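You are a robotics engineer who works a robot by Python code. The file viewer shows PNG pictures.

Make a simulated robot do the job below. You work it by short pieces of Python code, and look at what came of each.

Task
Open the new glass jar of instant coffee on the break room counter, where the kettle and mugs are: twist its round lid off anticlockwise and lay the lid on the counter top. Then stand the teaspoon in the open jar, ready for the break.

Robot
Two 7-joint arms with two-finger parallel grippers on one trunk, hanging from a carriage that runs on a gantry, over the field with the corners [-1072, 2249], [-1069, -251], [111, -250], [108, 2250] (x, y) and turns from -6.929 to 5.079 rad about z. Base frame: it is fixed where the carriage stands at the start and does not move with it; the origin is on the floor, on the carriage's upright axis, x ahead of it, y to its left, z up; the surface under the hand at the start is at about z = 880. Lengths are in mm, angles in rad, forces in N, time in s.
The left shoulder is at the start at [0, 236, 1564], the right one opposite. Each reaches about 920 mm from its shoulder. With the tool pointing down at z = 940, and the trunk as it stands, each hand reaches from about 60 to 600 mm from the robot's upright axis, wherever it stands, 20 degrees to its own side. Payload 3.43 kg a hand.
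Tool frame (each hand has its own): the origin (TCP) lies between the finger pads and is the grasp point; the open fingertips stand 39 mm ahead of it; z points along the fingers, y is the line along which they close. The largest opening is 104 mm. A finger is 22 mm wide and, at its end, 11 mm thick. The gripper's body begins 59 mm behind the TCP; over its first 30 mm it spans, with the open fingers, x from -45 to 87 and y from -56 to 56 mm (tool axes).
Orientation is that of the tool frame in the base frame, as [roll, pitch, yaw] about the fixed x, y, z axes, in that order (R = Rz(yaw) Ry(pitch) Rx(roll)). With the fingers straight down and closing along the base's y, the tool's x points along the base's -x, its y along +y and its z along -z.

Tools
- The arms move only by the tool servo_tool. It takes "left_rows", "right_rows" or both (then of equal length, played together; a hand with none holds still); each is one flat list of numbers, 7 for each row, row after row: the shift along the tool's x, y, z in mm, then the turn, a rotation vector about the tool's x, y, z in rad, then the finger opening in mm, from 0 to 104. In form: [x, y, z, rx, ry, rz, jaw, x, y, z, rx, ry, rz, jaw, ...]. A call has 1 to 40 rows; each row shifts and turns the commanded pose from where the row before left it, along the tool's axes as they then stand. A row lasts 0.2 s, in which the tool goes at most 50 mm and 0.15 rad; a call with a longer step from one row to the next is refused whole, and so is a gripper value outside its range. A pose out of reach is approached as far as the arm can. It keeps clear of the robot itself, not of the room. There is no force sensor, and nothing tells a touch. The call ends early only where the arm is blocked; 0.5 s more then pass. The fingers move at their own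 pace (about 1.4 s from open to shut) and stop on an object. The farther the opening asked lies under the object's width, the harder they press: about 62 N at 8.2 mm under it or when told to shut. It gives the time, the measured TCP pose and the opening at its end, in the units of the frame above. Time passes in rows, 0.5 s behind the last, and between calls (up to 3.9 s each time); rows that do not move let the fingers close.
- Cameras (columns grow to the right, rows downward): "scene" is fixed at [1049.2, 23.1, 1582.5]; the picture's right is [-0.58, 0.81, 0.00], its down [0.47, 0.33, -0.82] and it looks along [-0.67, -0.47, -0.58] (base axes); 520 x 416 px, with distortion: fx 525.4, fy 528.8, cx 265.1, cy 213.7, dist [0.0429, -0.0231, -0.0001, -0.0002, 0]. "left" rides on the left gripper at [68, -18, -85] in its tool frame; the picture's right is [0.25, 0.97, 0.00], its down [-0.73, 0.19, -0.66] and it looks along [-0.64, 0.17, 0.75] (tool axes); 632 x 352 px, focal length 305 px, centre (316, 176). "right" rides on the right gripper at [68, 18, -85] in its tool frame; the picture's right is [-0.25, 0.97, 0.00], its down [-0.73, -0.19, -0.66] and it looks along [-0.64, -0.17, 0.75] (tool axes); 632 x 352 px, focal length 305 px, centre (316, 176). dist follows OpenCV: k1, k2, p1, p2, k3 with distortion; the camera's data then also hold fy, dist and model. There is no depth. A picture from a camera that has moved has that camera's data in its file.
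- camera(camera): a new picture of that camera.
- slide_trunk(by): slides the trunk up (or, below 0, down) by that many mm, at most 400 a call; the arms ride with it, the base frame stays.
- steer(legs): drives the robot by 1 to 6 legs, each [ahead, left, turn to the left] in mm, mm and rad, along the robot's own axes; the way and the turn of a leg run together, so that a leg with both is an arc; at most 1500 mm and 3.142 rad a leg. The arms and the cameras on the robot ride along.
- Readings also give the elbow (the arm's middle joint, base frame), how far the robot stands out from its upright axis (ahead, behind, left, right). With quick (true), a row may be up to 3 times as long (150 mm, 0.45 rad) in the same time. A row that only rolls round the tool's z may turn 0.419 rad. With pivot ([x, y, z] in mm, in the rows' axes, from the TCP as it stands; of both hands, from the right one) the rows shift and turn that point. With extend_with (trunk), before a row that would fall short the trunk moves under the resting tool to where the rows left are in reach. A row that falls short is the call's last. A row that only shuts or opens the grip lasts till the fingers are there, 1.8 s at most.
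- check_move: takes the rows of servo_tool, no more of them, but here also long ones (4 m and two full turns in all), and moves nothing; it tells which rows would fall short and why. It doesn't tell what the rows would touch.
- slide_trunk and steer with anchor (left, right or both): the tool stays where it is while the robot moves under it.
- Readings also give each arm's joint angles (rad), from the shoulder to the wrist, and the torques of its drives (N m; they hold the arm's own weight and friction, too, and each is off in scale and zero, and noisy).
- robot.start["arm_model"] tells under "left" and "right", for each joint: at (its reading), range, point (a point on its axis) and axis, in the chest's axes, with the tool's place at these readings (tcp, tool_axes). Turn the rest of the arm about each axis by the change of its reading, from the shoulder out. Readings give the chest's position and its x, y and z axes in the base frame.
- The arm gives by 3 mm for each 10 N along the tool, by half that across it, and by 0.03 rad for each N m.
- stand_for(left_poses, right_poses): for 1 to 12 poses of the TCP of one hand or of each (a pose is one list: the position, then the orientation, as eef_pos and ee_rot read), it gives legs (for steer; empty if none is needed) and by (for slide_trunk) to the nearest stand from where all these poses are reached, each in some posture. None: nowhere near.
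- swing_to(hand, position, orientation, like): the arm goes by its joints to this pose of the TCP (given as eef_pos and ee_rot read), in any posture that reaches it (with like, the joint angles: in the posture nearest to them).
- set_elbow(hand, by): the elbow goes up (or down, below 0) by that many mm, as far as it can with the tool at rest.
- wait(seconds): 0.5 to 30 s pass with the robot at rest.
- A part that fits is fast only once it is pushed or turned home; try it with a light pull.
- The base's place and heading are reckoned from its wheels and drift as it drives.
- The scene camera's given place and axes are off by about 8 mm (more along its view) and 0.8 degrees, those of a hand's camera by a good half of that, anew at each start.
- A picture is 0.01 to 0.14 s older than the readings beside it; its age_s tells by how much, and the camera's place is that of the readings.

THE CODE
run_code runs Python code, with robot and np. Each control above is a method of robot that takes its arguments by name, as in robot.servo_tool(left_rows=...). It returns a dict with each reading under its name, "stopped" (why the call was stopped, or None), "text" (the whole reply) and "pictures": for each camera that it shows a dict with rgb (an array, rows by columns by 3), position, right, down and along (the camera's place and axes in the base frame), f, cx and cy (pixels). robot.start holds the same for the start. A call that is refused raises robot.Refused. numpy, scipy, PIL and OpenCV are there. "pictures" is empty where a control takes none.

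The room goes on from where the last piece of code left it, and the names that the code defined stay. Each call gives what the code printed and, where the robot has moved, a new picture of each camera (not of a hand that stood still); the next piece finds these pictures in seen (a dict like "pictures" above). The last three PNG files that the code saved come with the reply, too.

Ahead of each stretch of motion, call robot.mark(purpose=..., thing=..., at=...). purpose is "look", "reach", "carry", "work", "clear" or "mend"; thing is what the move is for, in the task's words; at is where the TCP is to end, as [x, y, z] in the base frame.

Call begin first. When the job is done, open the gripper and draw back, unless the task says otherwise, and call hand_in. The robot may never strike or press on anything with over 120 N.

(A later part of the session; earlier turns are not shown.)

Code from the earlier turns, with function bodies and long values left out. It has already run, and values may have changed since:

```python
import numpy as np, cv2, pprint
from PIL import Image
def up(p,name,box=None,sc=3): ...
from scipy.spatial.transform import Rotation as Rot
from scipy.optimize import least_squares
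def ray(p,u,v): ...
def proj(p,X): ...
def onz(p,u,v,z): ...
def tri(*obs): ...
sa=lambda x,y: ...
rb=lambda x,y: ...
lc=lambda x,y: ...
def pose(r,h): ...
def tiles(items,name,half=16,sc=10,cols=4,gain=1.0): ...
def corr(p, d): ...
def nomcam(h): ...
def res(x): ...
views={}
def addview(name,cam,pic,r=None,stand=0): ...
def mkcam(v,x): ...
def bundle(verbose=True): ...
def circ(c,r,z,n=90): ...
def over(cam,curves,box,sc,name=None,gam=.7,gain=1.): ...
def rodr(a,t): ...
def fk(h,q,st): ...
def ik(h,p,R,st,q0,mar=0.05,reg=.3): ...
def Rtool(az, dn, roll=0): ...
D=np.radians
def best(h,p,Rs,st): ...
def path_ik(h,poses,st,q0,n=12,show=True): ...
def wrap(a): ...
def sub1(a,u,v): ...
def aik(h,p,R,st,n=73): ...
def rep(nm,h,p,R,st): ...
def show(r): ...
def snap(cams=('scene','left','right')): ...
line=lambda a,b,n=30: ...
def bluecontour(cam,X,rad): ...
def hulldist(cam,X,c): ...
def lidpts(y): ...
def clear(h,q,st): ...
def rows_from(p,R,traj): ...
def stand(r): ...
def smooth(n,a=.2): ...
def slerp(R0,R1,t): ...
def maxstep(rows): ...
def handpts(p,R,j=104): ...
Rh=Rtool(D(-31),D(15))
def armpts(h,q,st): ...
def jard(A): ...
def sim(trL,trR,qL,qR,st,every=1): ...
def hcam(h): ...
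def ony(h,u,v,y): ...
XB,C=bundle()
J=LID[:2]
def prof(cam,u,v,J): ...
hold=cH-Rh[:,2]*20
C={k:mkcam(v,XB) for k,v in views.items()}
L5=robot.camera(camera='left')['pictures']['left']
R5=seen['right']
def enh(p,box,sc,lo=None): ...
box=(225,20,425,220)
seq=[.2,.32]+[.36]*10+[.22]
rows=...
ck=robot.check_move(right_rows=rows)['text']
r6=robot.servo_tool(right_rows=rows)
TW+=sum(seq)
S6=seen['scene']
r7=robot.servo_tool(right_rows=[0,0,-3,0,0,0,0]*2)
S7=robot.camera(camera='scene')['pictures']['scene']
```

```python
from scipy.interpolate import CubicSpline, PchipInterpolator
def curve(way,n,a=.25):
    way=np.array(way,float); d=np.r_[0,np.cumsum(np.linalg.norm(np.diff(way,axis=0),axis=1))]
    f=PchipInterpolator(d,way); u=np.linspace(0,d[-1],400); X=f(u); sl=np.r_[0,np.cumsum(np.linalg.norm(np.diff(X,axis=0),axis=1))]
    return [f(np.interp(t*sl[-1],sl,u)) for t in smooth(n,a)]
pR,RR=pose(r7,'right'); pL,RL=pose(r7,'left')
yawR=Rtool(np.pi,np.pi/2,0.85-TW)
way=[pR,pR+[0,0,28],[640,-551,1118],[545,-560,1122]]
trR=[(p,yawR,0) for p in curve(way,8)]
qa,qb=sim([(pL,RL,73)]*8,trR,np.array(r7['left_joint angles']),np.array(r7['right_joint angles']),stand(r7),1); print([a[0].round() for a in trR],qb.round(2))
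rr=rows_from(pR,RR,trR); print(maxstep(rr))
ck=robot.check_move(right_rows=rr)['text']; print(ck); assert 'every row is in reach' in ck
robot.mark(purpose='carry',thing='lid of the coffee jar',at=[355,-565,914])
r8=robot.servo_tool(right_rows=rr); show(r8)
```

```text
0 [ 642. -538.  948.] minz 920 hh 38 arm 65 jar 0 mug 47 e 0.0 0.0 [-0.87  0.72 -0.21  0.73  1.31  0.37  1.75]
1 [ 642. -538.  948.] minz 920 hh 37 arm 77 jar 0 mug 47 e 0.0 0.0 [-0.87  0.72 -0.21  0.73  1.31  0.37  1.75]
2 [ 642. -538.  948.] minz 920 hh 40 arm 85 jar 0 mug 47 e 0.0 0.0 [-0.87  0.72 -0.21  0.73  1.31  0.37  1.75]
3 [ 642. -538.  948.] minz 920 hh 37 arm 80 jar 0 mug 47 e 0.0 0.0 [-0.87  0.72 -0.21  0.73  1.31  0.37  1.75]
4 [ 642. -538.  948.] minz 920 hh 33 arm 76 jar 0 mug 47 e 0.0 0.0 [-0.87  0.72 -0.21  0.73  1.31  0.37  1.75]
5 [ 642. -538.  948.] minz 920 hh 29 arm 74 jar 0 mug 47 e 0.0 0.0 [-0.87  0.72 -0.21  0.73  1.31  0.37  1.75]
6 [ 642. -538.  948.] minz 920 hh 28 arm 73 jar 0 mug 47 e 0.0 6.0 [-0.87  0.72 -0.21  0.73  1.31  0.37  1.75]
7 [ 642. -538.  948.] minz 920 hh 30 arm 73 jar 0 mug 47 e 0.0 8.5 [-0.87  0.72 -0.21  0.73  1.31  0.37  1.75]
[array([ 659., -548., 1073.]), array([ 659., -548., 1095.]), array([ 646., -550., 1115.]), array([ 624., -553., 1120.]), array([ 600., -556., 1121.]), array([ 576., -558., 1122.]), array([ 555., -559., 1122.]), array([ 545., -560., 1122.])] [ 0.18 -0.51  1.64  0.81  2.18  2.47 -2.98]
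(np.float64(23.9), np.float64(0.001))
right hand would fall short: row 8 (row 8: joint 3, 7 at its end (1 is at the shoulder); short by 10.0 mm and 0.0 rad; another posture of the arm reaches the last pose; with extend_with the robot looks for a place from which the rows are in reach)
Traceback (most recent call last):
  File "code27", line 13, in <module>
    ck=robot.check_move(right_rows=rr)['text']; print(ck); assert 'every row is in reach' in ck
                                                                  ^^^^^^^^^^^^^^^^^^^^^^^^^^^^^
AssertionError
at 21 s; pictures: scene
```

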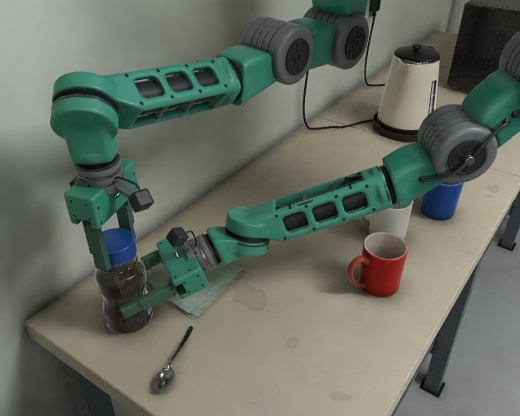

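```python
Rlay=Rtool(np.pi,np.pi/2,0.85-TW+0.55)
ps=curve(way,8); fr=[0,0,.1,.3,.5,.7,.9,1]
trR=[(p,slerp(yawR,Rlay,t),0) for p,t in zip(ps,fr)]
lay=np.array([355,-570,913.5])
trR2=[(p,Rlay,0) for p in curve([ps[-1],[440,-572,1090],[365,-571,1000],[355,-570,950],lay],12)]
qa,qb=sim([(pL,RL,73)]*20,trR+trR2,np.array(r7['left_joint angles']),np.array(r7['right_joint angles']),stand(r7),1); print(qb.round(2))
rr=rows_from(pR,RR,trR); print(maxstep(rr))
ck=robot.check_move(right_rows=rows_from(pR,RR,trR+trR2))['text']; print(ck); assert 'every row is in reach' in ck
robot.mark(purpose='carry',thing='lid of the coffee jar',at=lay.tolist())
r8=robot.servo_tool(right_rows=rr); show(r8)
```

```text
0 [ 642. -538.  948.] minz 920 hh 38 arm 65 jar 0 mug 47 e 0.0 0.0 [-0.87  0.72 -0.21  0.73  1.31  0.37  1.75]
1 [ 642. -538.  948.] minz 920 hh 37 arm 77 jar 0 mug 47 e 0.0 0.0 [-0.87  0.72 -0.21  0.73  1.31  0.37  1.75]
2 [ 642. -538.  948.] minz 920 hh 40 arm 85 jar 0 mug 47 e 0.0 0.0 [-0.87  0.72 -0.21  0.73  1.31  0.37  1.75]
3 [ 642. -538.  948.] minz 920 hh 38 arm 80 jar 0 mug 47 e 0.0 0.0 [-0.87  0.72 -0.21  0.73  1.31  0.37  1.75]
4 [ 642. -538.  948.] minz 920 hh 33 arm 75 jar 0 mug 47 e 0.0 0.0 [-0.87  0.72 -0.21  0.73  1.31  0.37  1.75]
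5 [ 642. -538.  948.] minz 920 hh 28 arm 73 jar 0 mug 47 e 0.0 0.0 [-0.87  0.72 -0.21  0.73  1.31  0.37  1.75]
6 [ 642. -538.  948.] minz 920 hh 29 arm 74 jar 0 mug 47 e 0.0 0.0 [-0.87  0.72 -0.21  0.73  1.31  0.37  1.75]
7 [ 642. -538.  948.] minz 920 hh 30 arm 74 jar 0 mug 47 e 0.0 0.0 [-0.87  0.72 -0.21  0.73  1.31  0.37  1.75]
8 [ 642. -538.  948.] minz 920 hh 33 arm 75 jar 0 mug 47 e 0.0 0.0 [-0.87  0.72 -0.21  0.73  1.31  0.37  1.75]
9 [ 642. -538.  948.] minz 920 hh 38 arm 75 jar 0 mug 47 e 0.0 0.0 [-0.87  0.72 -0.21  0.73  1.31  0.37  1.75]
10 [ 642. -538.  948.] minz 920 hh 56 arm 60 jar 0 mug 47 e 0.0 0.0 [-0.87  0.72 -0.21  0.73  1.31  0.37  1.75]
11 [ 642. -538.  948.] minz 920 hh 65 arm 47 jar 0 mug 47 e 0.0 0.0 [-0.87  0.72 -0.21  0.73  1.31  0.37  1.75]
12 [ 642. -538.  948.] minz 920 hh 82 arm 40 jar 0 mug 47 e 0.0 0.0 [-0.87  0.72 -0.21  0.73  1.31  0.37  1.75]
13 [ 642. -538.  948.] minz 920 hh 93 arm 27 jar 0 mug 47 e 0.0 0.0 [-0.87  0.72 -0.21  0.73  1.31  0.37  1.75]
14 [ 642. -538.  948.] minz 920 hh 95 arm 21 jar 0 mug 47 e 0.0 0.0 [-0.87  0.72 -0.21  0.73  1.31  0.37  1.75]
15 [ 642. -538.  948.] minz 920 hh 90 arm 19 jar 0 mug 47 e 0.0 0.0 [-0.87  0.72 -0.21  0.73  1.31  0.37  1.75]
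16 [ 642. -538.  948.] minz 920 hh 90 arm 21 jar 0 mug 47 e 0.0 0.0 [-0.87  0.72 -0.21  0.73  1.31  0.37  1.75]
17 [ 642. -538.  948.] minz 920 hh 87 arm 21 jar 0 mug 47 e 0.0 0.0 [-0.87  0.72 -0.21  0.73  1.31  0.37  1.75]
18 [ 642. -538.  948.] minz 920 hh 84 arm 26 jar 0 mug 47 e 0.0 0.0 [-0.87  0.72 -0.21  0.73  1.31  0.37  1.75]
19 [ 642. -538.  948.] minz 920 hh 83 arm 26 jar 0 mug 47 e 0.0 0.0 [-0.87  0.72 -0.21  0.73  1.31  0.37  1.75]
[ 0.36 -1.05  1.03  1.59  2.53  1.91 -2.29]
(np.float64(23.9), np.float64(0.11))
every row is in reach
stopped None
clock 23.2
left_eef_pos [643.7, -539.0, 948.7]
left_ee_rot [3.127, -1.305, -0.525]
left_gripper_width 73.1
left_joint angles [-0.871, 0.726, -0.211, 0.721, 1.307, 0.377, 1.747]
left_joint torques [-1.2, 16.86, 20.76, 14.99, -0.5, 0.07, -0.24]
right_eef_pos [545.5, -561.3, 1122.1]
right_ee_rot [-3.14, -0.006, 1.309]
right_gripper_width 65.3
right_joint angles [0.199, -0.45, 1.562, 0.862, 2.08, 2.606, -2.576]
right_joint torques [1.08, 10.86, 15.61, 9.4, 0.13, -0.18, -0.17]
robot x, y, heading [100.1, -236.6, -0.006]
chest position [103.6, -236.1, 1407.0]
at 23 s; pictures: scene, right
```

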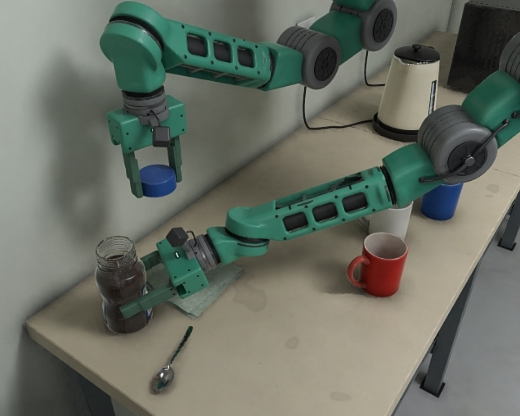

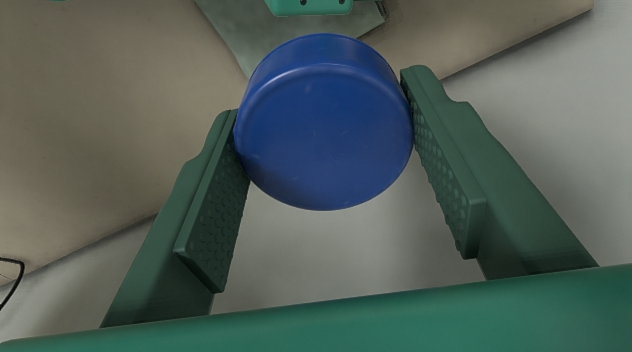

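```python
addview('S8','scene',seen['scene'],stand=1); addview('R8','right',seen['right'],r8,1)
C={k:mkcam(v,XB) for k,v in views.items()}
acc=np.mean([np.asarray(robot.camera(camera='scene')['pictures']['scene']['rgb']).astype(float) for _ in range(4)],0)
cs=dict(C['S8'],rgb=acc)
a=over(cs,[],(85,228,160,300),10); b=over(cs,[circ(J,28.5,1043),circ(J,25,1043),circ(J,25,1015),circ(J,36,995)],(85,228,160,300),10)
Image.fromarray(np.hstack([a,b])).save('a.png')
hw=65.3/2+1.1
print(ony('right',401,70,hw),ony('right',238,109,-hw))
ct=bluecontour(C['R8'],[545,-561,1116],0); pR,RR=pose(r8,'right')
q=least_squares(lambda y:hulldist(C['R8'],lidpts(np.r_[y[:2],31.7,y[2],y[3]]),ct[(ct[:,0]>243)&(ct[:,0]<400)]),[545,-561,1117,1090],loss='soft_l1',f_scale=.5); print(q.x.round(1),pR)
```

```text
[ 8.5 33.8 34.9] [  9.3 -33.8  32.8]
[ 545.1 -562.1 1116.2 1088.1] [ 545.5 -561.3 1122.1]
at 23 s; pictures: a.png
```

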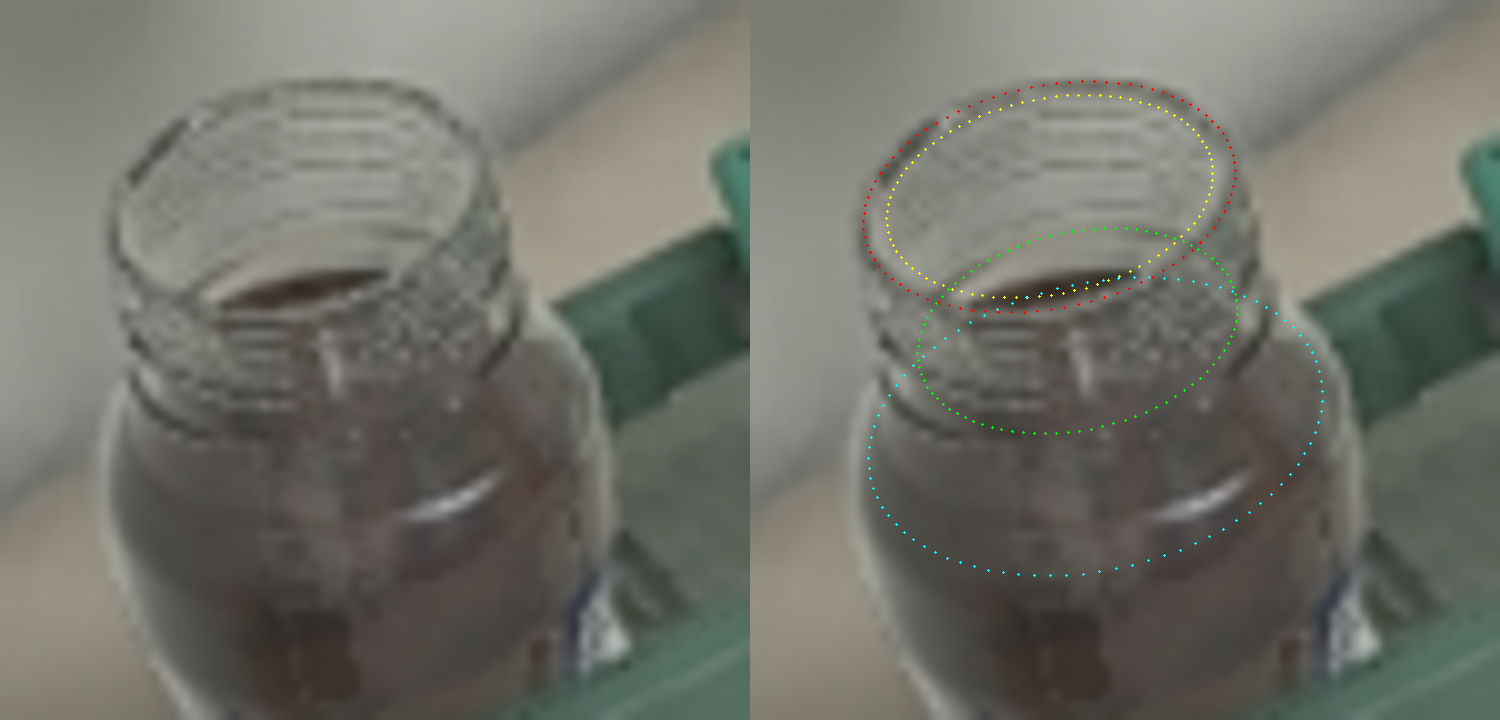

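```python
pR,RR=pose(r8,'right'); pL,RL=pose(r8,'left')
lay=np.array([352,-574,914.0])
ps=curve([pR,[435,-574,1090],[362,-575,1000],[352,-574,950],lay+[0,0,7]],11)+[lay+[0,0,2.5],lay]
trR=[(p,Rlay,0) for p in ps]
rr=rows_from(pR,RR,trR); print(maxstep(rr))
rl=[0,0,0,0,0,0,104]*len(trR)
ck=robot.check_move(right_rows=rr,left_rows=rl)['text']; print(ck); assert 'every row is in reach' in ck
robot.mark(purpose='carry',thing='lid of the coffee jar',at=lay.tolist())
r9=robot.servo_tool(right_rows=rr,left_rows=rl); show(r9)
```

```text
(np.float64(34.8), np.float64(0.006))
every row is in reach
stopped None
clock 26.2
left_eef_pos [641.7, -538.8, 946.5]
left_ee_rot [-3.124, -1.309, -0.555]
left_gripper_width 103.7
left_joint angles [-0.871, 0.74, -0.213, 0.689, 1.244, 0.386, 1.801]
left_joint torques [-0.92, 17.07, 20.71, 14.94, -0.41, 0.22, -0.14]
right_eef_pos [351.4, -575.1, 914.2]
right_ee_rot [-3.139, 0.005, 1.309]
right_gripper_width 65.3
right_joint angles [0.382, -0.873, 0.74, 1.775, 2.468, 2.012, -2.363]
right_joint torques [1.01, 1.11, 9.78, 10.14, 0.19, -0.17, -0.14]
robot x, y, heading [100.1, -236.6, -0.006]
chest position [100.9, -236.8, 1407.8]
at 26 s; pictures: scene, right, left
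```

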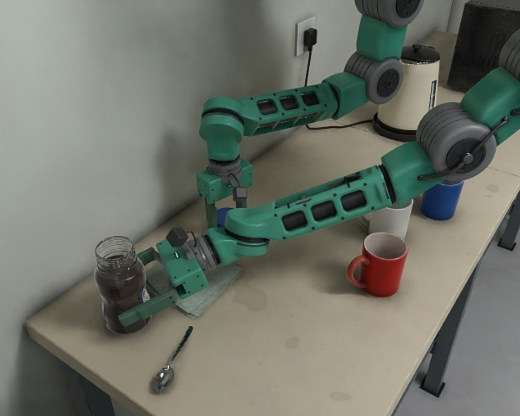

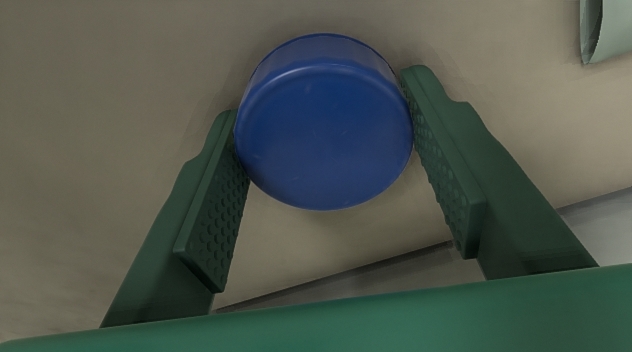

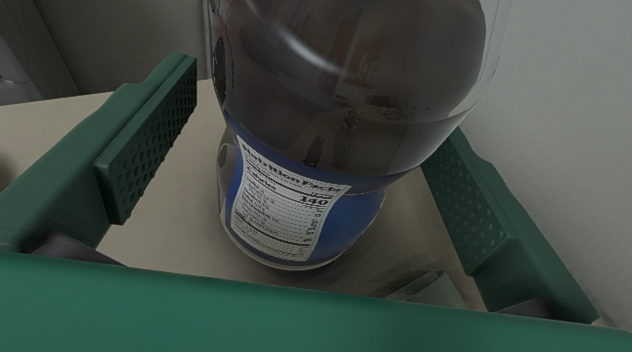

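```python
H=np.array([611.1,-446,883.2]); B=np.array([742.3,-396.5,890]); u=(B-H); u[2]=0; u/=np.linalg.norm(u); nrm=np.array([-u[1],u[0],0]); AZ=np.arctan2(u[1],u[0]); print(np.degrees(AZ))
def rect(cam,plane,s0=-15,s1=150,t0=-20,t1=20,sc=8,z=885):
    ss,tt_=np.meshgrid(np.arange(s0,s1,1/sc),np.arange(t1,t0,-1/sc))
    base=np.r_[H[:2],881.2]
    if plane=='v': X=base+ss[...,None]*u+tt_[...,None]*np.array([0,0,1.])
    else: X=np.r_[H[:2],z]+ss[...,None]*u+tt_[...,None]*nrm
    uv=proj(cam,X.reshape(-1,3)).reshape(*ss.shape,2).astype(np.float32)
    a=cv2.remap(np.asarray(cam['rgb']).astype(np.uint8),uv[...,0],uv[...,1],cv2.INTER_CUBIC)
    a=(255*(a/255.)**.75).astype(np.uint8)
    for s_ in range(0,s1,10):
        for t in range(int(np.ceil(t0/5)*5),t1,5):
            cv2.circle(a,(int((s_-s0)*sc),int((t1-t)*sc)),2 if t==0 else 1,(255,0,0) if t==0 else (255,255,0),-1)
    return a
Image.fromarray(np.vstack([rect(C[k],'h',t0=-16,t1=16) for k in('L2','R2','L3','L0','S0')])).save('a.png')
for z in(1410,1370,1340,1310):
    st=(102,-237,0,z); print(z)
    for ph in(45,55,65):
        Rs=Rtool(AZ,D(ph)); g=np.r_[(H+u*25)[:2],882]+Rs[:,0]*11-Rs[:,2]*21
        rep(f'pick{ph}','left',g,Rs,st)
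        for az in(0,-25):
            Ri=Rtool(D(az),D(90-ph),np.pi); rep(f'    ins az{az}','left',np.r_[J,1175]-Ri[:,2]*20,Ri,st)
```

```text
20.670818349458585
1410
 pick45: [+1] none [-1] none
     ins az0: [+1] m0.60 [-0.95  0.99  0.15  0.67  2.04  1.59 -2.67] n14 [-1] m0.60 [-0.95  0.99  0.15  0.67 -0.16 -1.59  1.42] n14
     ins az-25: [+1] m0.46 [-0.86  0.77  0.16  1.03  2.4   1.48  3.13] n21 [-1] m0.83 [-0.86  0.69  0.37  0.88  0.1  -1.45  0.84] n21
 pick55: [+1] none [-1] none
     ins az0: [+1] m0.66 [-0.98  0.85  0.25  0.7   1.91  1.48 -2.55] n16 [-1] m0.66 [-0.98  0.85  0.25  0.7  -0.37 -1.48  1.45] n16
     ins az-25: [+1] m0.49 [-0.88  0.66  0.15  1.16  2.37  1.29 -3.04] n23 [-1] m0.90 [-0.88  0.53  0.47  0.93 -0.08 -1.24  0.83] n23
 pick65: [+1] none [-1] none
     ins az0: [+1] m0.67 [-1.01  0.75  0.29  0.7   1.76  1.37 -2.39] n18 [-1] m0.67 [-1.01  0.75  0.29  0.7  -0.6  -1.37  1.53] n18
     ins az-25: [+1] m0.57 [-0.9   0.29  0.89  0.62  2.3   0.93 -2.74] n23 [-1] m0.92 [-0.9   0.4   0.53  0.95 -0.28 -1.02  0.86] n23
1370
 pick45: [+1] m0.43 [-0.91  0.86 -0.02  0.49  1.93  1.4   1.14] n15 [-1] m0.43 [-0.91  0.86 -0.02  0.49 -0.42 -1.4  -1.21] n15
     ins az0: [+1] m0.60 [-0.95  1.03  0.15  0.7   2.01  1.67 -2.74] n15 [-1] m0.60 [-0.95  1.03  0.15  0.7  -0.12 -1.67  1.41] n15
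     ins az-25: [+1] m0.49 [-0.86  0.83  0.15  1.06  2.37  1.57  3.07] n21 [-1] m0.83 [-0.86  0.74  0.37  0.9   0.14 -1.53  0.85] n21
 pick55: [+1] m0.44 [-0.86  0.87  0.02  0.48  2.12  1.43  0.99] n14 [-1] m0.44 [-0.86  0.87  0.02  0.48 -0.21 -1.43 -1.34] n14
     ins az0: [+1] m0.67 [-0.98  0.87  0.29  0.71  1.9   1.55 -2.63] n18 [-1] m0.67 [-0.98  0.87  0.29  0.71 -0.33 -1.55  1.43] n18
     ins az-25: [+1] m0.51 [-0.88  0.68  0.2   1.16  2.36  1.37 -3.1 ] n22 [-1] m0.90 [-0.88  0.56  0.5   0.94 -0.03 -1.32  0.82] n22
 pick65: [+1] m0.36 [-0.81  0.99 -0.03  0.4   2.3   1.43  0.88] n18 [-1] m0.36 [-0.81  0.99 -0.03  0.4  -0.02 -1.43 -1.44] n18
     ins az0: [+1] m0.73 [-1.01  0.78  0.29  0.76  1.77  1.43 -2.49] n17 [-1] m0.73 [-1.01  0.78  0.29  0.76 -0.55 -1.43  1.47] n17
     ins az-25: [+1] m0.55 [-0.9   0.31  0.94  0.62  2.31  1.   -2.81] n24 [-1] m0.97 [-0.9   0.44  0.52  1.01 -0.22 -1.11  0.83] n24
1340
 pick45: [+1] m0.55 [-0.91  0.75  0.1   0.6   1.92  1.51  1.01] n14 [-1] m0.55 [-0.91  0.75  0.1   0.6  -0.35 -1.51 -1.26] n14
     ins az0: [+1] m0.63 [-0.95  1.07  0.17  0.69  2.    1.72 -2.79] n17 [-1] m0.63 [-0.95  1.07  0.17  0.69 -0.09 -1.72  1.4 ] n17
     ins az-25: [+1] m0.51 [-0.86  0.85  0.21  1.03  2.35  1.62  3.03] n20 [-1] m0.84 [-0.86  0.77  0.41  0.88  0.16 -1.59  0.86] n20
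 pick55: [+1] m0.54 [-0.86  0.79  0.08  0.62  2.09  1.55  0.87] n15 [-1] m0.54 [-0.86  0.79  0.08  0.62 -0.14 -1.55 -1.36] n15
     ins az0: [+1] m0.71 [-0.98  0.91  0.26  0.75  1.89  1.6  -2.69] n17 [-1] m0.71 [-0.98  0.91  0.26  0.75 -0.3  -1.6   1.4 ] n17
     ins az-25: [+1] m0.52 [-0.88  0.74  0.17  1.19  2.34  1.44  3.14] n24 [-1] m0.93 [-0.88  0.61  0.49  0.96  0.   -1.39  0.82] n24
 pick65: [+1] m0.51 [-0.81  0.88  0.05  0.56  2.26  1.58  0.77] n14 [-1] m0.51 [-0.81  0.88  0.05  0.56  0.06 -1.58 -1.44] n14
     ins az0: [+1] m0.75 [-1.01  0.81  0.3   0.79  1.77  1.47 -2.56] n17 [-1] m0.75 [-1.01  0.81  0.3   0.79 -0.52 -1.47  1.44] n17
     ins az-25: [+1] m0.54 [-0.9   0.32  1.    0.59  2.32  1.05 -2.86] n24 [-1] m0.97 [-0.9   0.48  0.53  1.02 -0.18 -1.17  0.82] n24
1310
 pick45: [+1] m0.62 [-0.91  0.68  0.2   0.65  1.9   1.59  0.91] n16 [-1] m0.62 [-0.91  0.68  0.2   0.65 -0.3  -1.59 -1.29] n16
     ins az0: [+1] m0.61 [-0.95  1.12  0.15  0.69  1.98  1.77 -2.84] n15 [-1] m0.61 [-0.95  1.12  0.15  0.69 -0.07 -1.77  1.4 ] n15
     ins az-25: [+1] m0.53 [-0.86  0.9   0.22  1.01  2.33  1.68  3.  ] n20 [-1] m0.83 [-0.86  0.82  0.41  0.87  0.19 -1.64  0.87] n20
 pick55: [+1] m0.61 [-0.86  0.74  0.15  0.68  2.07  1.64  0.78] n15 [-1] m0.61 [-0.86  0.74  0.15  0.68 -0.09 -1.64 -1.37] n15
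     ins az0: [+1] m0.70 [-0.98  0.95  0.29  0.74  1.88  1.64 -2.74] n16 [-1] m0.70 [-0.98  0.95  0.29  0.74 -0.27 -1.64  1.39] n16
     ins az-25: [+1] m0.54 [-0.88  0.82  0.09  1.25  2.32  1.51  3.09] n22 [-1] m0.90 [-0.88  0.67  0.45  1.    0.04 -1.46  0.82] n22
 pick65: [+1] m0.58 [-0.81  0.82  0.14  0.62  2.22  1.69  0.69] n16 [-1] m0.58 [-0.81  0.82  0.14  0.62  0.11 -1.69 -1.43] n16
     ins az0: [+1] m0.73 [-1.01  0.85  0.27  0.83  1.77  1.52 -2.62] n18 [-1] m0.73 [-1.01  0.85  0.27  0.83 -0.49 -1.52  1.4 ] n18
     ins az-25: [+1] m0.55 [-0.9   0.66  0.21  1.27  2.31  1.28 -3.06] n24 [-1] m0.97 [-0.9   0.52  0.52  1.05 -0.14 -1.24  0.8 ] n24
at 26 s; pictures: a.png
```

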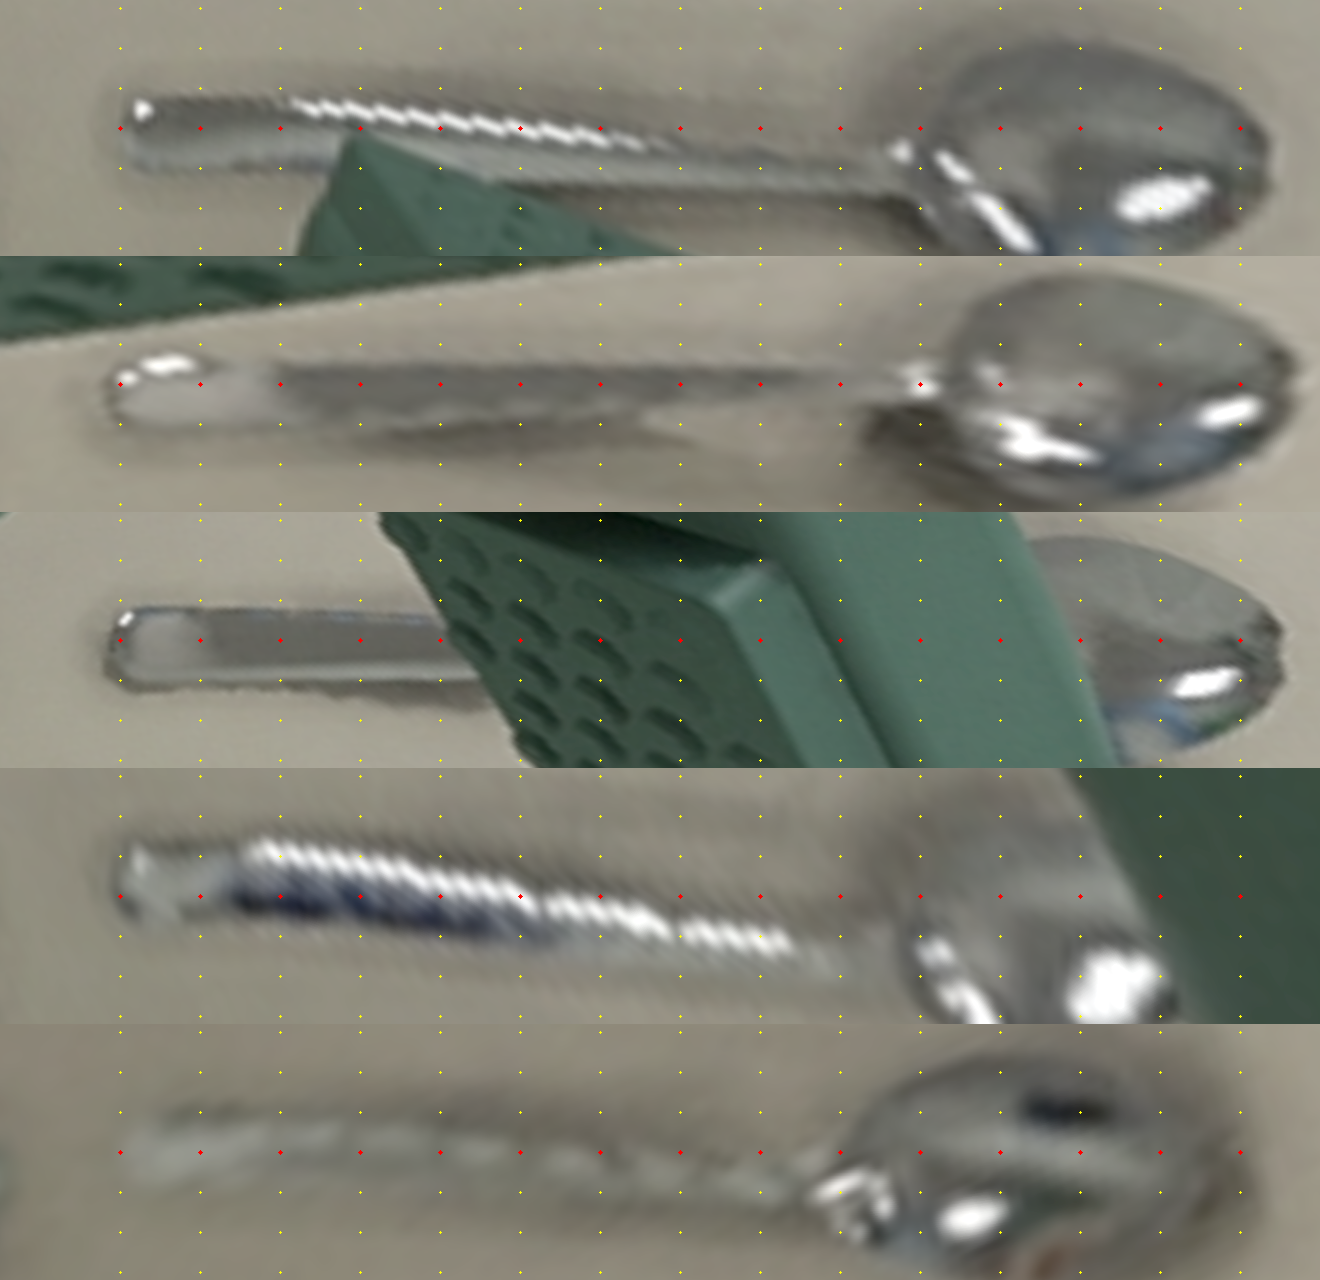

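```python
pR,RR=pose(r9,'right'); pL,RL=pose(r9,'left'); st=stand(r9)
pL=hold.copy()*.6+pL*.4
PH=D(52); Rs=Rtool(AZ,PH)
H0=np.r_[H[:2],881.2]-nrm*1.0
TIP=20.5
grasp=H0+u*29+[0,0,.7]+Rs[:,0]*10.6-Rs[:,2]*TIP; print(grasp.round(1))
preS=grasp+[0,0,32+62]
N=16
wayL=[hold,hold-Rh[:,2]*62+[0,0,22],[580,-478,1003],preS]
psL=curve(wayL,N-2,.2); ts=np.clip((np.arange(1,N-1)-3.5)/(N-2-3.5),0,1); ts=ts*ts*(3-2*ts)*.5+ts*.5
jaw=[104]*7+[22]*7
trL=[(hold,Rh,104)]*2+[(p,slerp(Rh,Rs,t),j) for p,t,j in zip(psL,ts,jaw)]
park=np.array([275,-578,1018.])
psR=curve([lay,lay+[0,0,40],[325,-576,990],park],8)
trR=[(lay,Rlay,77),(lay+[0,0,1],Rlay,77)]+[(p,Rlay,88) for p in psR]; trR+=[trR[-1]]*(N-len(trR))
qa,qb=sim(trL,trR,np.array(r9['left_joint angles']),np.array(r9['right_joint angles']),st,1); print(qb.round(2),fk('right',qb,st)[2].round())
print([round(jard(handpts(a[0],a[1],104))) for a in trL])
rl=rows_from(hold,Rh,trL); rr=rows_from(lay,Rlay,trR); print(maxstep(rl),maxstep(rr))
print(robot.check_move(left_rows=rl,right_rows=rr)['text'])
```

```text
[ 634.6 -438.2  904.6]
0 [ 643. -539.  949.] minz 921 hh 87 arm 29 jar 11 mug 49 e 0.0 0.0 [-0.87  0.73 -0.21  0.71  1.28  0.38  1.77]
1 [ 643. -539.  949.] minz 921 hh 87 arm 29 jar 11 mug 49 e 0.0 0.0 [-0.87  0.73 -0.21  0.71  1.28  0.38  1.77]
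2 [ 638. -538.  952.] minz 924 hh 84 arm 30 jar 10 mug 46 e 0.0 0.0 [-0.87  0.69 -0.19  0.75  1.36  0.38  1.68]
3 [ 630. -536.  957.] minz 929 hh 77 arm 32 jar 8 mug 41 e 0.0 0.0 [-0.88  0.62 -0.15  0.84  1.5   0.38  1.54]
4 [ 618. -531.  965.] minz 937 hh 74 arm 32 jar 6 mug 36 e 0.0 0.0 [-0.89  0.52 -0.1   0.94  1.66  0.4   1.36]
5 [ 607. -524.  973.] minz 945 hh 80 arm 36 jar 10 mug 37 e 0.0 0.0 [-0.91  0.44 -0.04  1.02  1.8   0.47  1.2 ]
6 [ 598. -516.  981.] minz 955 hh 88 arm 35 jar 18 mug 44 e 0.0 0.0 [-0.93  0.38  0.    1.09  1.92  0.59  1.05]
7 [ 590. -506.  989.] minz 961 hh 98 arm 35 jar 15 mug 51 e 0.0 0.0 [-0.95  0.34  0.04  1.14  1.98  0.75  0.95]
8 [ 584. -495.  997.] minz 966 hh 110 arm 39 jar 12 mug 59 e 0.0 0.0 [-0.97  0.33  0.08  1.18  2.    0.92  0.87]
9 [ 580. -481. 1003.] minz 972 hh 111 arm 38 jar 17 mug 67 e 0.0 0.0 [-0.97  0.32  0.11  1.2   2.01  1.1   0.82]
10 [ 583. -467. 1003.] minz 970 hh 116 arm 43 jar 26 mug 75 e 0.0 0.0 [-0.96  0.35  0.12  1.19  2.    1.25  0.78]
11 [ 594. -456. 1002.] minz 968 hh 131 arm 54 jar 33 mug 86 e 0.0 0.0 [-0.94  0.41  0.13  1.13  2.    1.37  0.77]
12 [ 606. -449. 1002.] minz 966 hh 151 arm 72 jar 40 mug 99 e 0.0 0.0 [-0.92  0.5   0.12  1.04  2.    1.47  0.76]
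13 [ 620. -443. 1000.] minz 963 hh 169 arm 95 jar 35 mug 115 e 0.0 0.0 [-0.89  0.6   0.09  0.94  2.01  1.54  0.77]
14 [ 630. -440.  999.] minz 962 hh 183 arm 115 jar 25 mug 130 e 0.0 0.0 [-0.87  0.7   0.06  0.83  2.01  1.59  0.8 ]
15 [ 635. -438.  999.] minz 961 hh 188 arm 126 jar 18 mug 144 e 0.0 0.0 [-0.86  0.78  0.03  0.74  2.02  1.62  0.82]
[ 0.53 -1.13  0.77  2.19  2.3   2.3  -2.69] [[  99. -473. 1511.]
 [  99. -473. 1408.]
 [ -26. -397. 1339.]
 [ -46. -386. 1175.]
 [  62. -450. 1169.]
 [ 275. -578. 1233.]
 [ 275. -578. 1163.]]
[11, 11, 10, 8, 6, 10, 18, 15, 12, 10, 4, 0, 0, 5, 7, 6]
(np.float64(15.0), np.float64(0.13)) (np.float64(21.8), np.float64(0.0))
every row is in reach
at 26 s; pictures: scene
```

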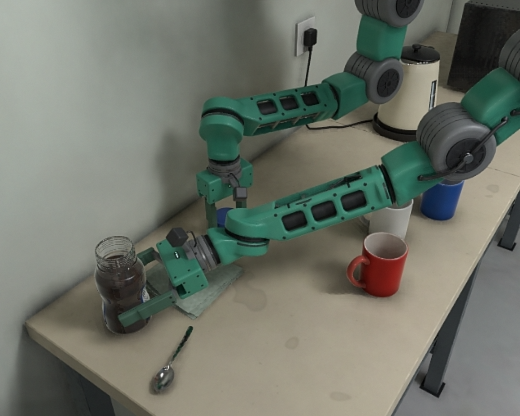

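```python
def handpts(p,R,j=104,side=-1):
    tip=38.5-.19*(104-j)
    T=[[x,sy*(j/2+y),tip-z] for x in(-11,0,11) for sy in(-1,1) for y in(0,13) for z in(0,12,25,40,55,70,90)]
    T+=[[x,y,z] for x in(-26,0,26) for y in(-56,-28,0,28,56) for z in(-59,-80,-105)]+[[-45,y,z] for y in(-18,18) for z in(-59,-100)]
    T+=[[x,side*18+y,z] for x,z in((60,-74),(78,-76),(88,-92),(70,-108)) for y in(-16,16)]
    return p+np.array(T)@R.T
N=17
wayL=[hold,hold-Rh[:,2]*40+[0,0,10],hold-Rh[:,2]*78+[0,0,24],[574,-468,1001],[605,-441,1001],preS+nrm*3]
psL=curve(wayL,N-2,.2); ts=np.clip((np.arange(1,N-1)-4)/(N-2-4),0,1); ts=ts*ts*(3-2*ts)*.5+ts*.5
jaw=[104]*7+[22]*(N-9)
trL=[(hold,Rh,104)]*0+[(p,slerp(Rh,Rs,t),j) for p,t,j in zip(psL,ts,jaw)]
trL=[(hold,Rh,104)]*2+trL
trR=[(lay,Rlay,77),(lay+[0,0,1],Rlay,77)]+[(p,Rlay,88) for p in psR]; trR+=[trR[-1]]*(N-len(trR))
i0=[a[2] for a in trL].index(22)
for lag in(0,3):
    print([round(jard(handpts(a[0],a[1],np.clip(104-15*(i-i0+1-lag),22,104)))) for i,a in enumerate(trL)])
qa,qb=sim(trL,trR,np.array(r9['left_joint angles']),np.array(r9['right_joint angles']),st,2)
rl=rows_from(hold,Rh,trL); rr=rows_from(lay,Rlay,trR); print(maxstep(rl),maxstep(rr))
print(robot.check_move(left_rows=rl,right_rows=rr)['text'])
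```

```text
[12, 12, 11, 11, 12, 15, 19, 23, 23, 20, 24, 29, 37, 47, 35, 27, 22]
[12, 12, 11, 11, 12, 15, 19, 23, 23, 19, 17, 11, 14, 24, 34, 27, 22]
0 [ 643. -539.  949.] minz 921 hh 115 arm 54 jar 12 mug 49 e 0.0 0.0 [-0.87  0.73 -0.21  0.71  1.28  0.38  1.77]
2 [ 639. -537.  951.] minz 923 hh 114 arm 52 jar 11 mug 45 e 0.0 0.0 [-0.87  0.69 -0.19  0.76  1.36  0.37  1.68]
4 [ 620. -525.  962.] minz 934 hh 108 arm 55 jar 12 mug 33 e 0.0 0.0 [-0.88  0.51 -0.1   0.95  1.66  0.39  1.37]
6 [ 597. -513.  978.] minz 952 hh 120 arm 67 jar 19 mug 36 e 0.0 0.0 [-0.92  0.37 -0.    1.1   1.89  0.53  1.08]
8 [ 578. -499.  994.] minz 965 hh 135 arm 63 jar 23 mug 54 e 0.0 0.0 [-0.97  0.3   0.07  1.2   1.99  0.84  0.9 ]
10 [ 574. -470. 1001.] minz 978 hh 147 arm 63 jar 41 mug 66 e 0.0 0.0 [-0.97  0.29  0.12  1.24  2.    1.15  0.8 ]
12 [ 592. -447. 1001.] minz 976 hh 175 arm 91 jar 49 mug 84 e 0.0 0.0 [-0.94  0.39  0.14  1.15  2.    1.4   0.75]
14 [ 619. -437. 1000.] minz 975 hh 212 arm 126 jar 35 mug 113 e 0.0 0.0 [-0.89  0.58  0.1   0.96  2.01  1.56  0.76]
16 [ 634. -435.  999.] minz 974 hh 230 arm 149 jar 22 mug 141 e 0.0 0.0 [-0.86  0.76  0.04  0.76  2.02  1.63  0.81]
(np.float64(15.0), np.float64(0.124)) (np.float64(21.8), np.float64(0.0))
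every row is in reach
at 26 s; pictures: scene
```

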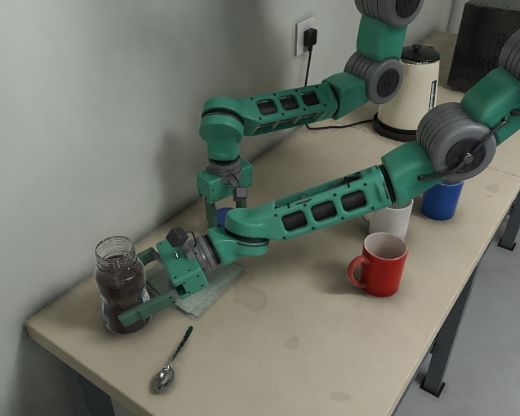

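```python
robot.mark(purpose='clear',thing='lid and jar',at=park.tolist())
rl_=rl[7:]; rr_=rr[:7]+rr[14:]; rr_[7+2]-=1
r10=robot.servo_tool(left_rows=rl_,right_rows=rr_); show(r10); cmdL=(trL[-1][0].copy(),Rs); print(cmdL[0],Rot.from_matrix(Rs).as_euler('xyz'))
```

```text
stopped None
clock 30.4
left_eef_pos [633.0, -435.0, 997.1]
left_ee_rot [-3.136, -0.661, 0.359]
left_gripper_width 22.4
left_joint angles [-0.867, 0.768, 0.012, 0.801, 2.012, 1.648, 0.796]
left_joint torques [-0.95, 18.19, 23.08, 15.51, -0.67, -0.53, -0.2]
right_eef_pos [274.4, -578.9, 1016.6]
right_ee_rot [-3.14, 0.005, 1.31]
right_gripper_width 88.3
right_joint angles [0.538, -1.058, 0.654, 2.26, 2.258, 2.356, -2.731]
right_joint torques [1.37, -2.5, 8.11, 9.59, 0.1, 0.01, -0.2]
robot x, y, heading [100.1, -236.6, -0.006]
chest position [103.3, -236.4, 1404.0]
[ 633.53371772 -435.39844827  998.58023209] [ 3.14159265 -0.66322512  0.36077384]
at 30 s; pictures: scene, right, left
```

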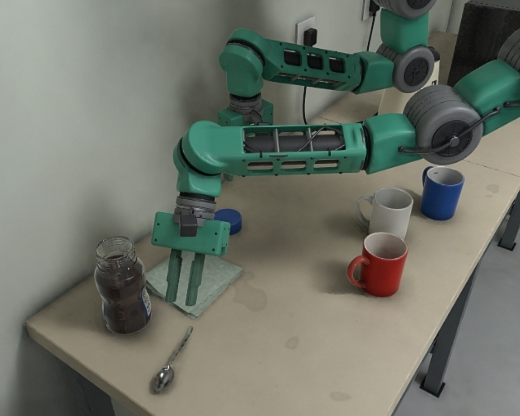

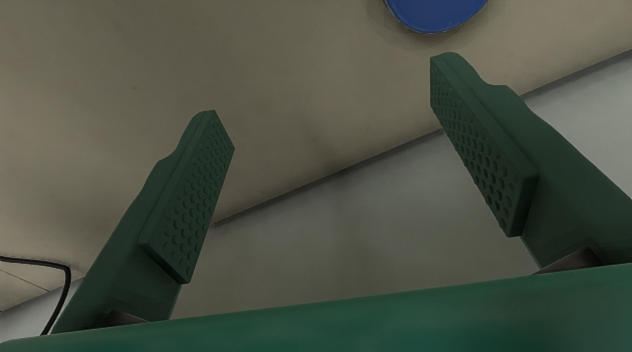

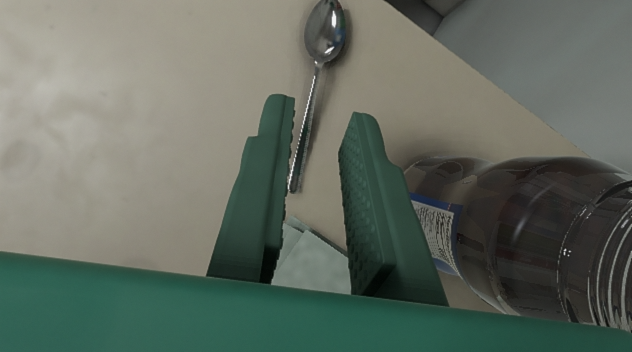

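```python
addview('S10','scene',seen['scene'],stand=1); addview('L10','left',seen['left'],r10,1)
robot.mark(purpose='reach',thing='teaspoon',at=grasp.round().tolist())
r11=robot.slide_trunk(by=-62); show(r11)
L11=robot.camera(camera='left')['pictures']['left']; addview('L11','left',L11,r11,1)
C={k:mkcam(v,XB) for k,v in views.items()}
Image.fromarray(np.vstack([rect(C[k],'h',t0=-16,t1=16) for k in('L10','L11')])).save('a.png')
tiles([(L11,293,98),(L11,355,113),(L11,339,152),(L11,290,140)],'b.png',half=14,sc=11,gain=1.2)
up(L11,'c.png',(180,0,480,310),4)
```

```text
stopped None
clock 31.8
left_eef_pos [634.0, -434.4, 936.7]
left_ee_rot [-3.139, -0.662, 0.358]
left_gripper_width 22.0
left_joint angles [-0.867, 0.77, 0.014, 0.799, 2.014, 1.646, 0.796]
left_joint torques [-0.8, 18.95, 22.33, 14.83, -0.66, -0.52, -0.12]
right_eef_pos [274.7, -579.1, 955.2]
right_ee_rot [-3.14, 0.003, 1.309]
right_gripper_width 88.3
right_joint angles [0.539, -1.051, 0.642, 2.264, 2.257, 2.358, -2.733]
right_joint torques [1.08, -2.22, 7.72, 9.64, 0.19, -0.18, -0.1]
robot x, y, heading [100.1, -236.6, -0.006]
chest position [103.2, -237.3, 1342.9]
at 32 s; pictures: scene, right, left, a.png, b.png, c.png
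```

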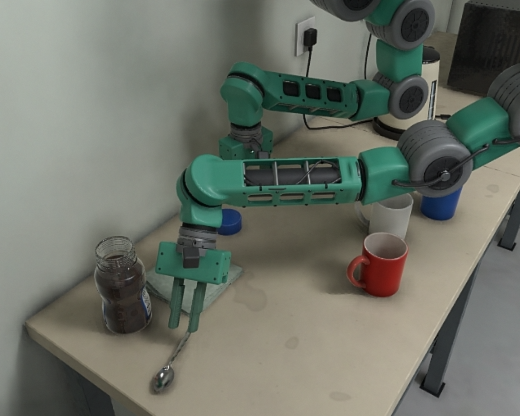

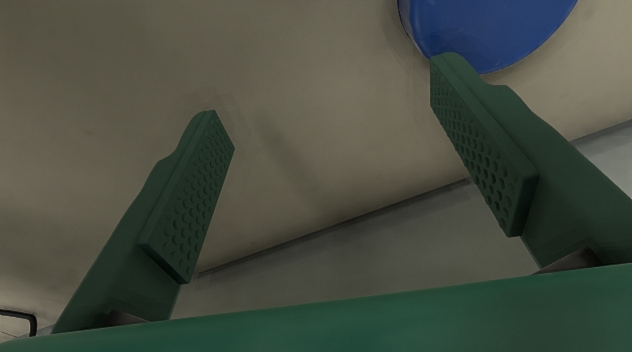

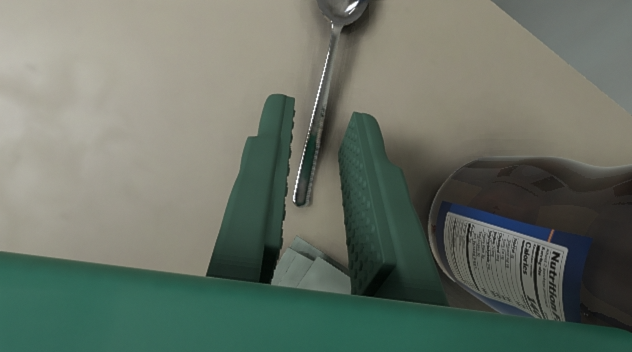

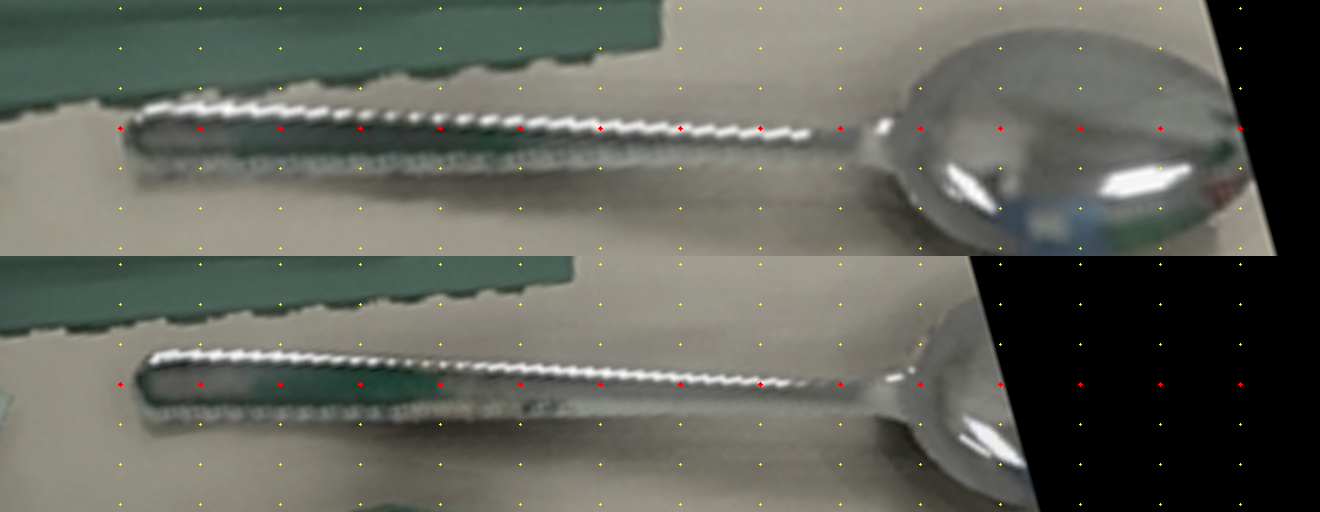

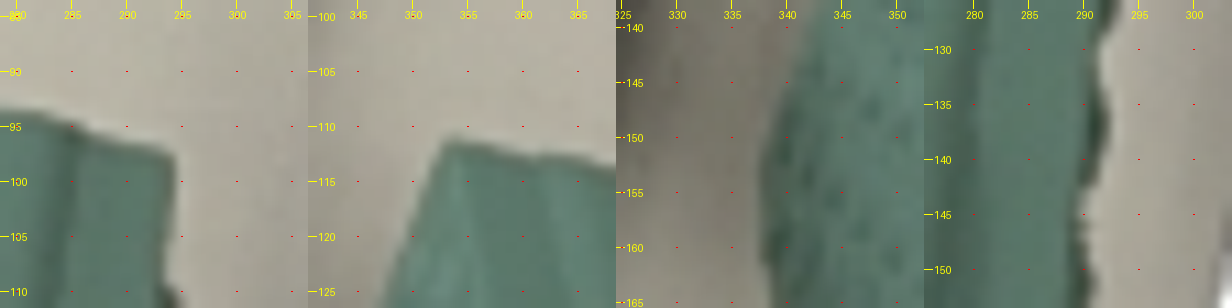

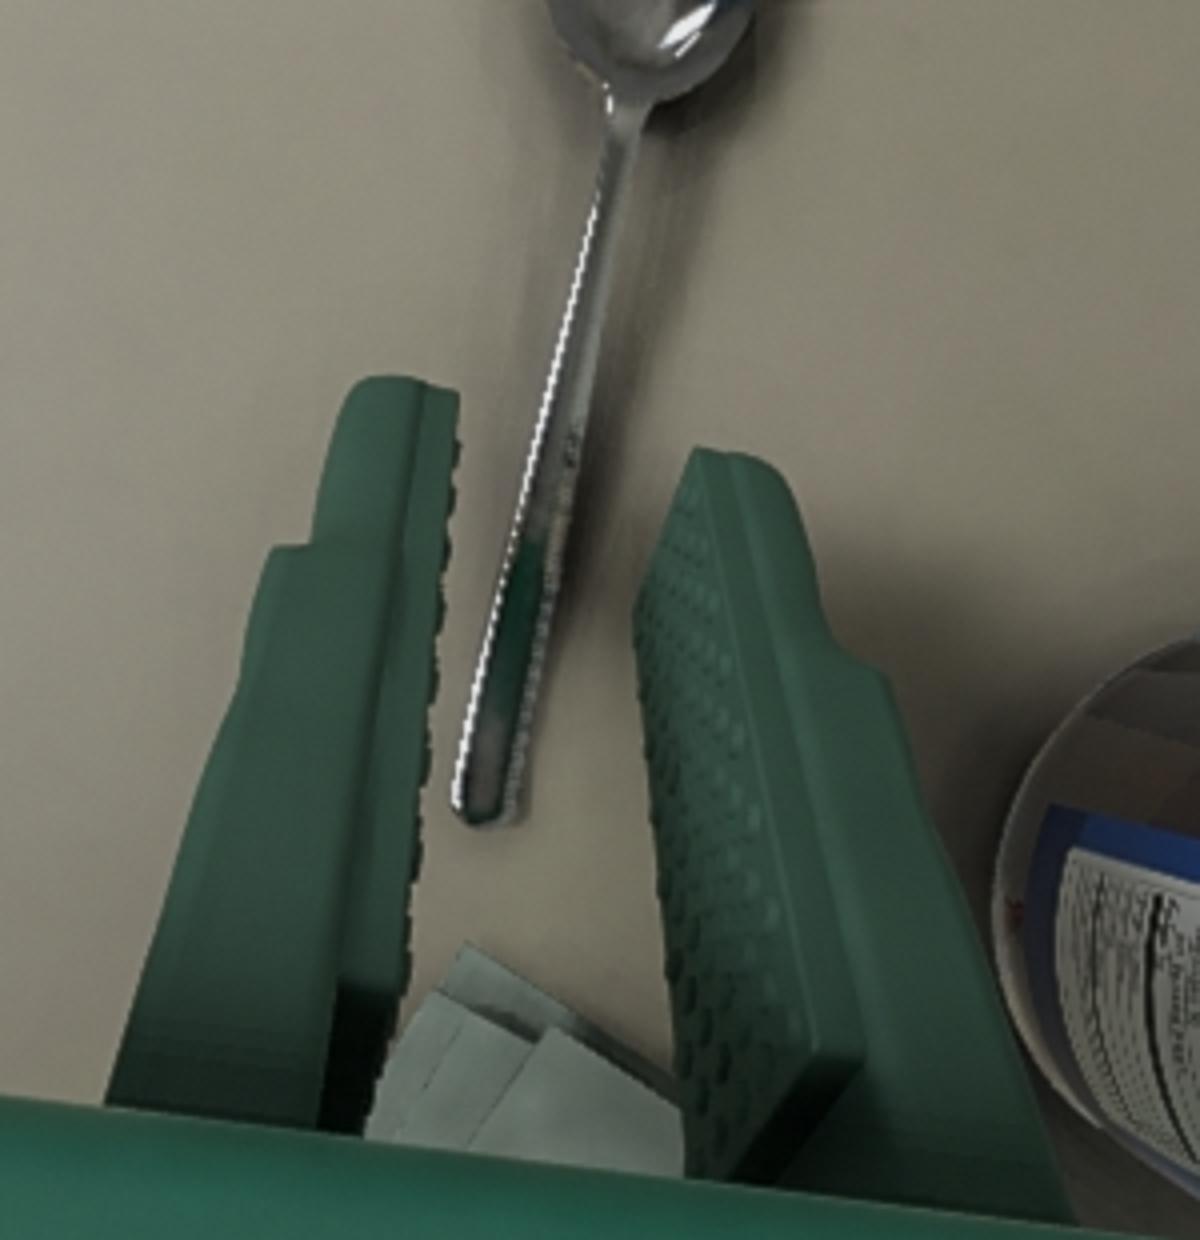

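```python
def onx(h,u_,v,x):
    o_,d=ray(hcam(h),u_,v); return (o_+d*(x-o_[0])/d[0]).round(1)
print(onx('left',294.3,97.5,10.6),onx('left',353,111,10.6),onx('left',337.6,152,-10.6),ony('left',353,111,12),ony('left',337.6,152,12))
print(onx('left',196,57.5,10.6),onx('left',434.7,114.7,10.6),onx('left',414.3,151.5,-10.6))
print('handle end',tri((C['L11'],299,206.7),(C['L3'],181,239.3),(C['L2'],185,26.5),(C['L10'],291.5,192.5)))
pL,RL=pose(r11,'left')
for v in(120,150,180):
    pass
up(seen['scene'],'a.png',(130,230,260,400),7)
```

```text
[ 10.6 -12.   23.9] [10.6 11.8 23.9] [-10.6  11.9  24.4] [10.3 12.  24.6] [-10.8  12.   24.7]
[ 10.6 -52.8  38.6] [10.6 52.7 38.7] [-10.6  52.9  38.5]
handle end (array([ 612. , -446.5,  881.7]), [0.5, 0.6, 0.6, 0.3])
at 32 s; pictures: a.png
```

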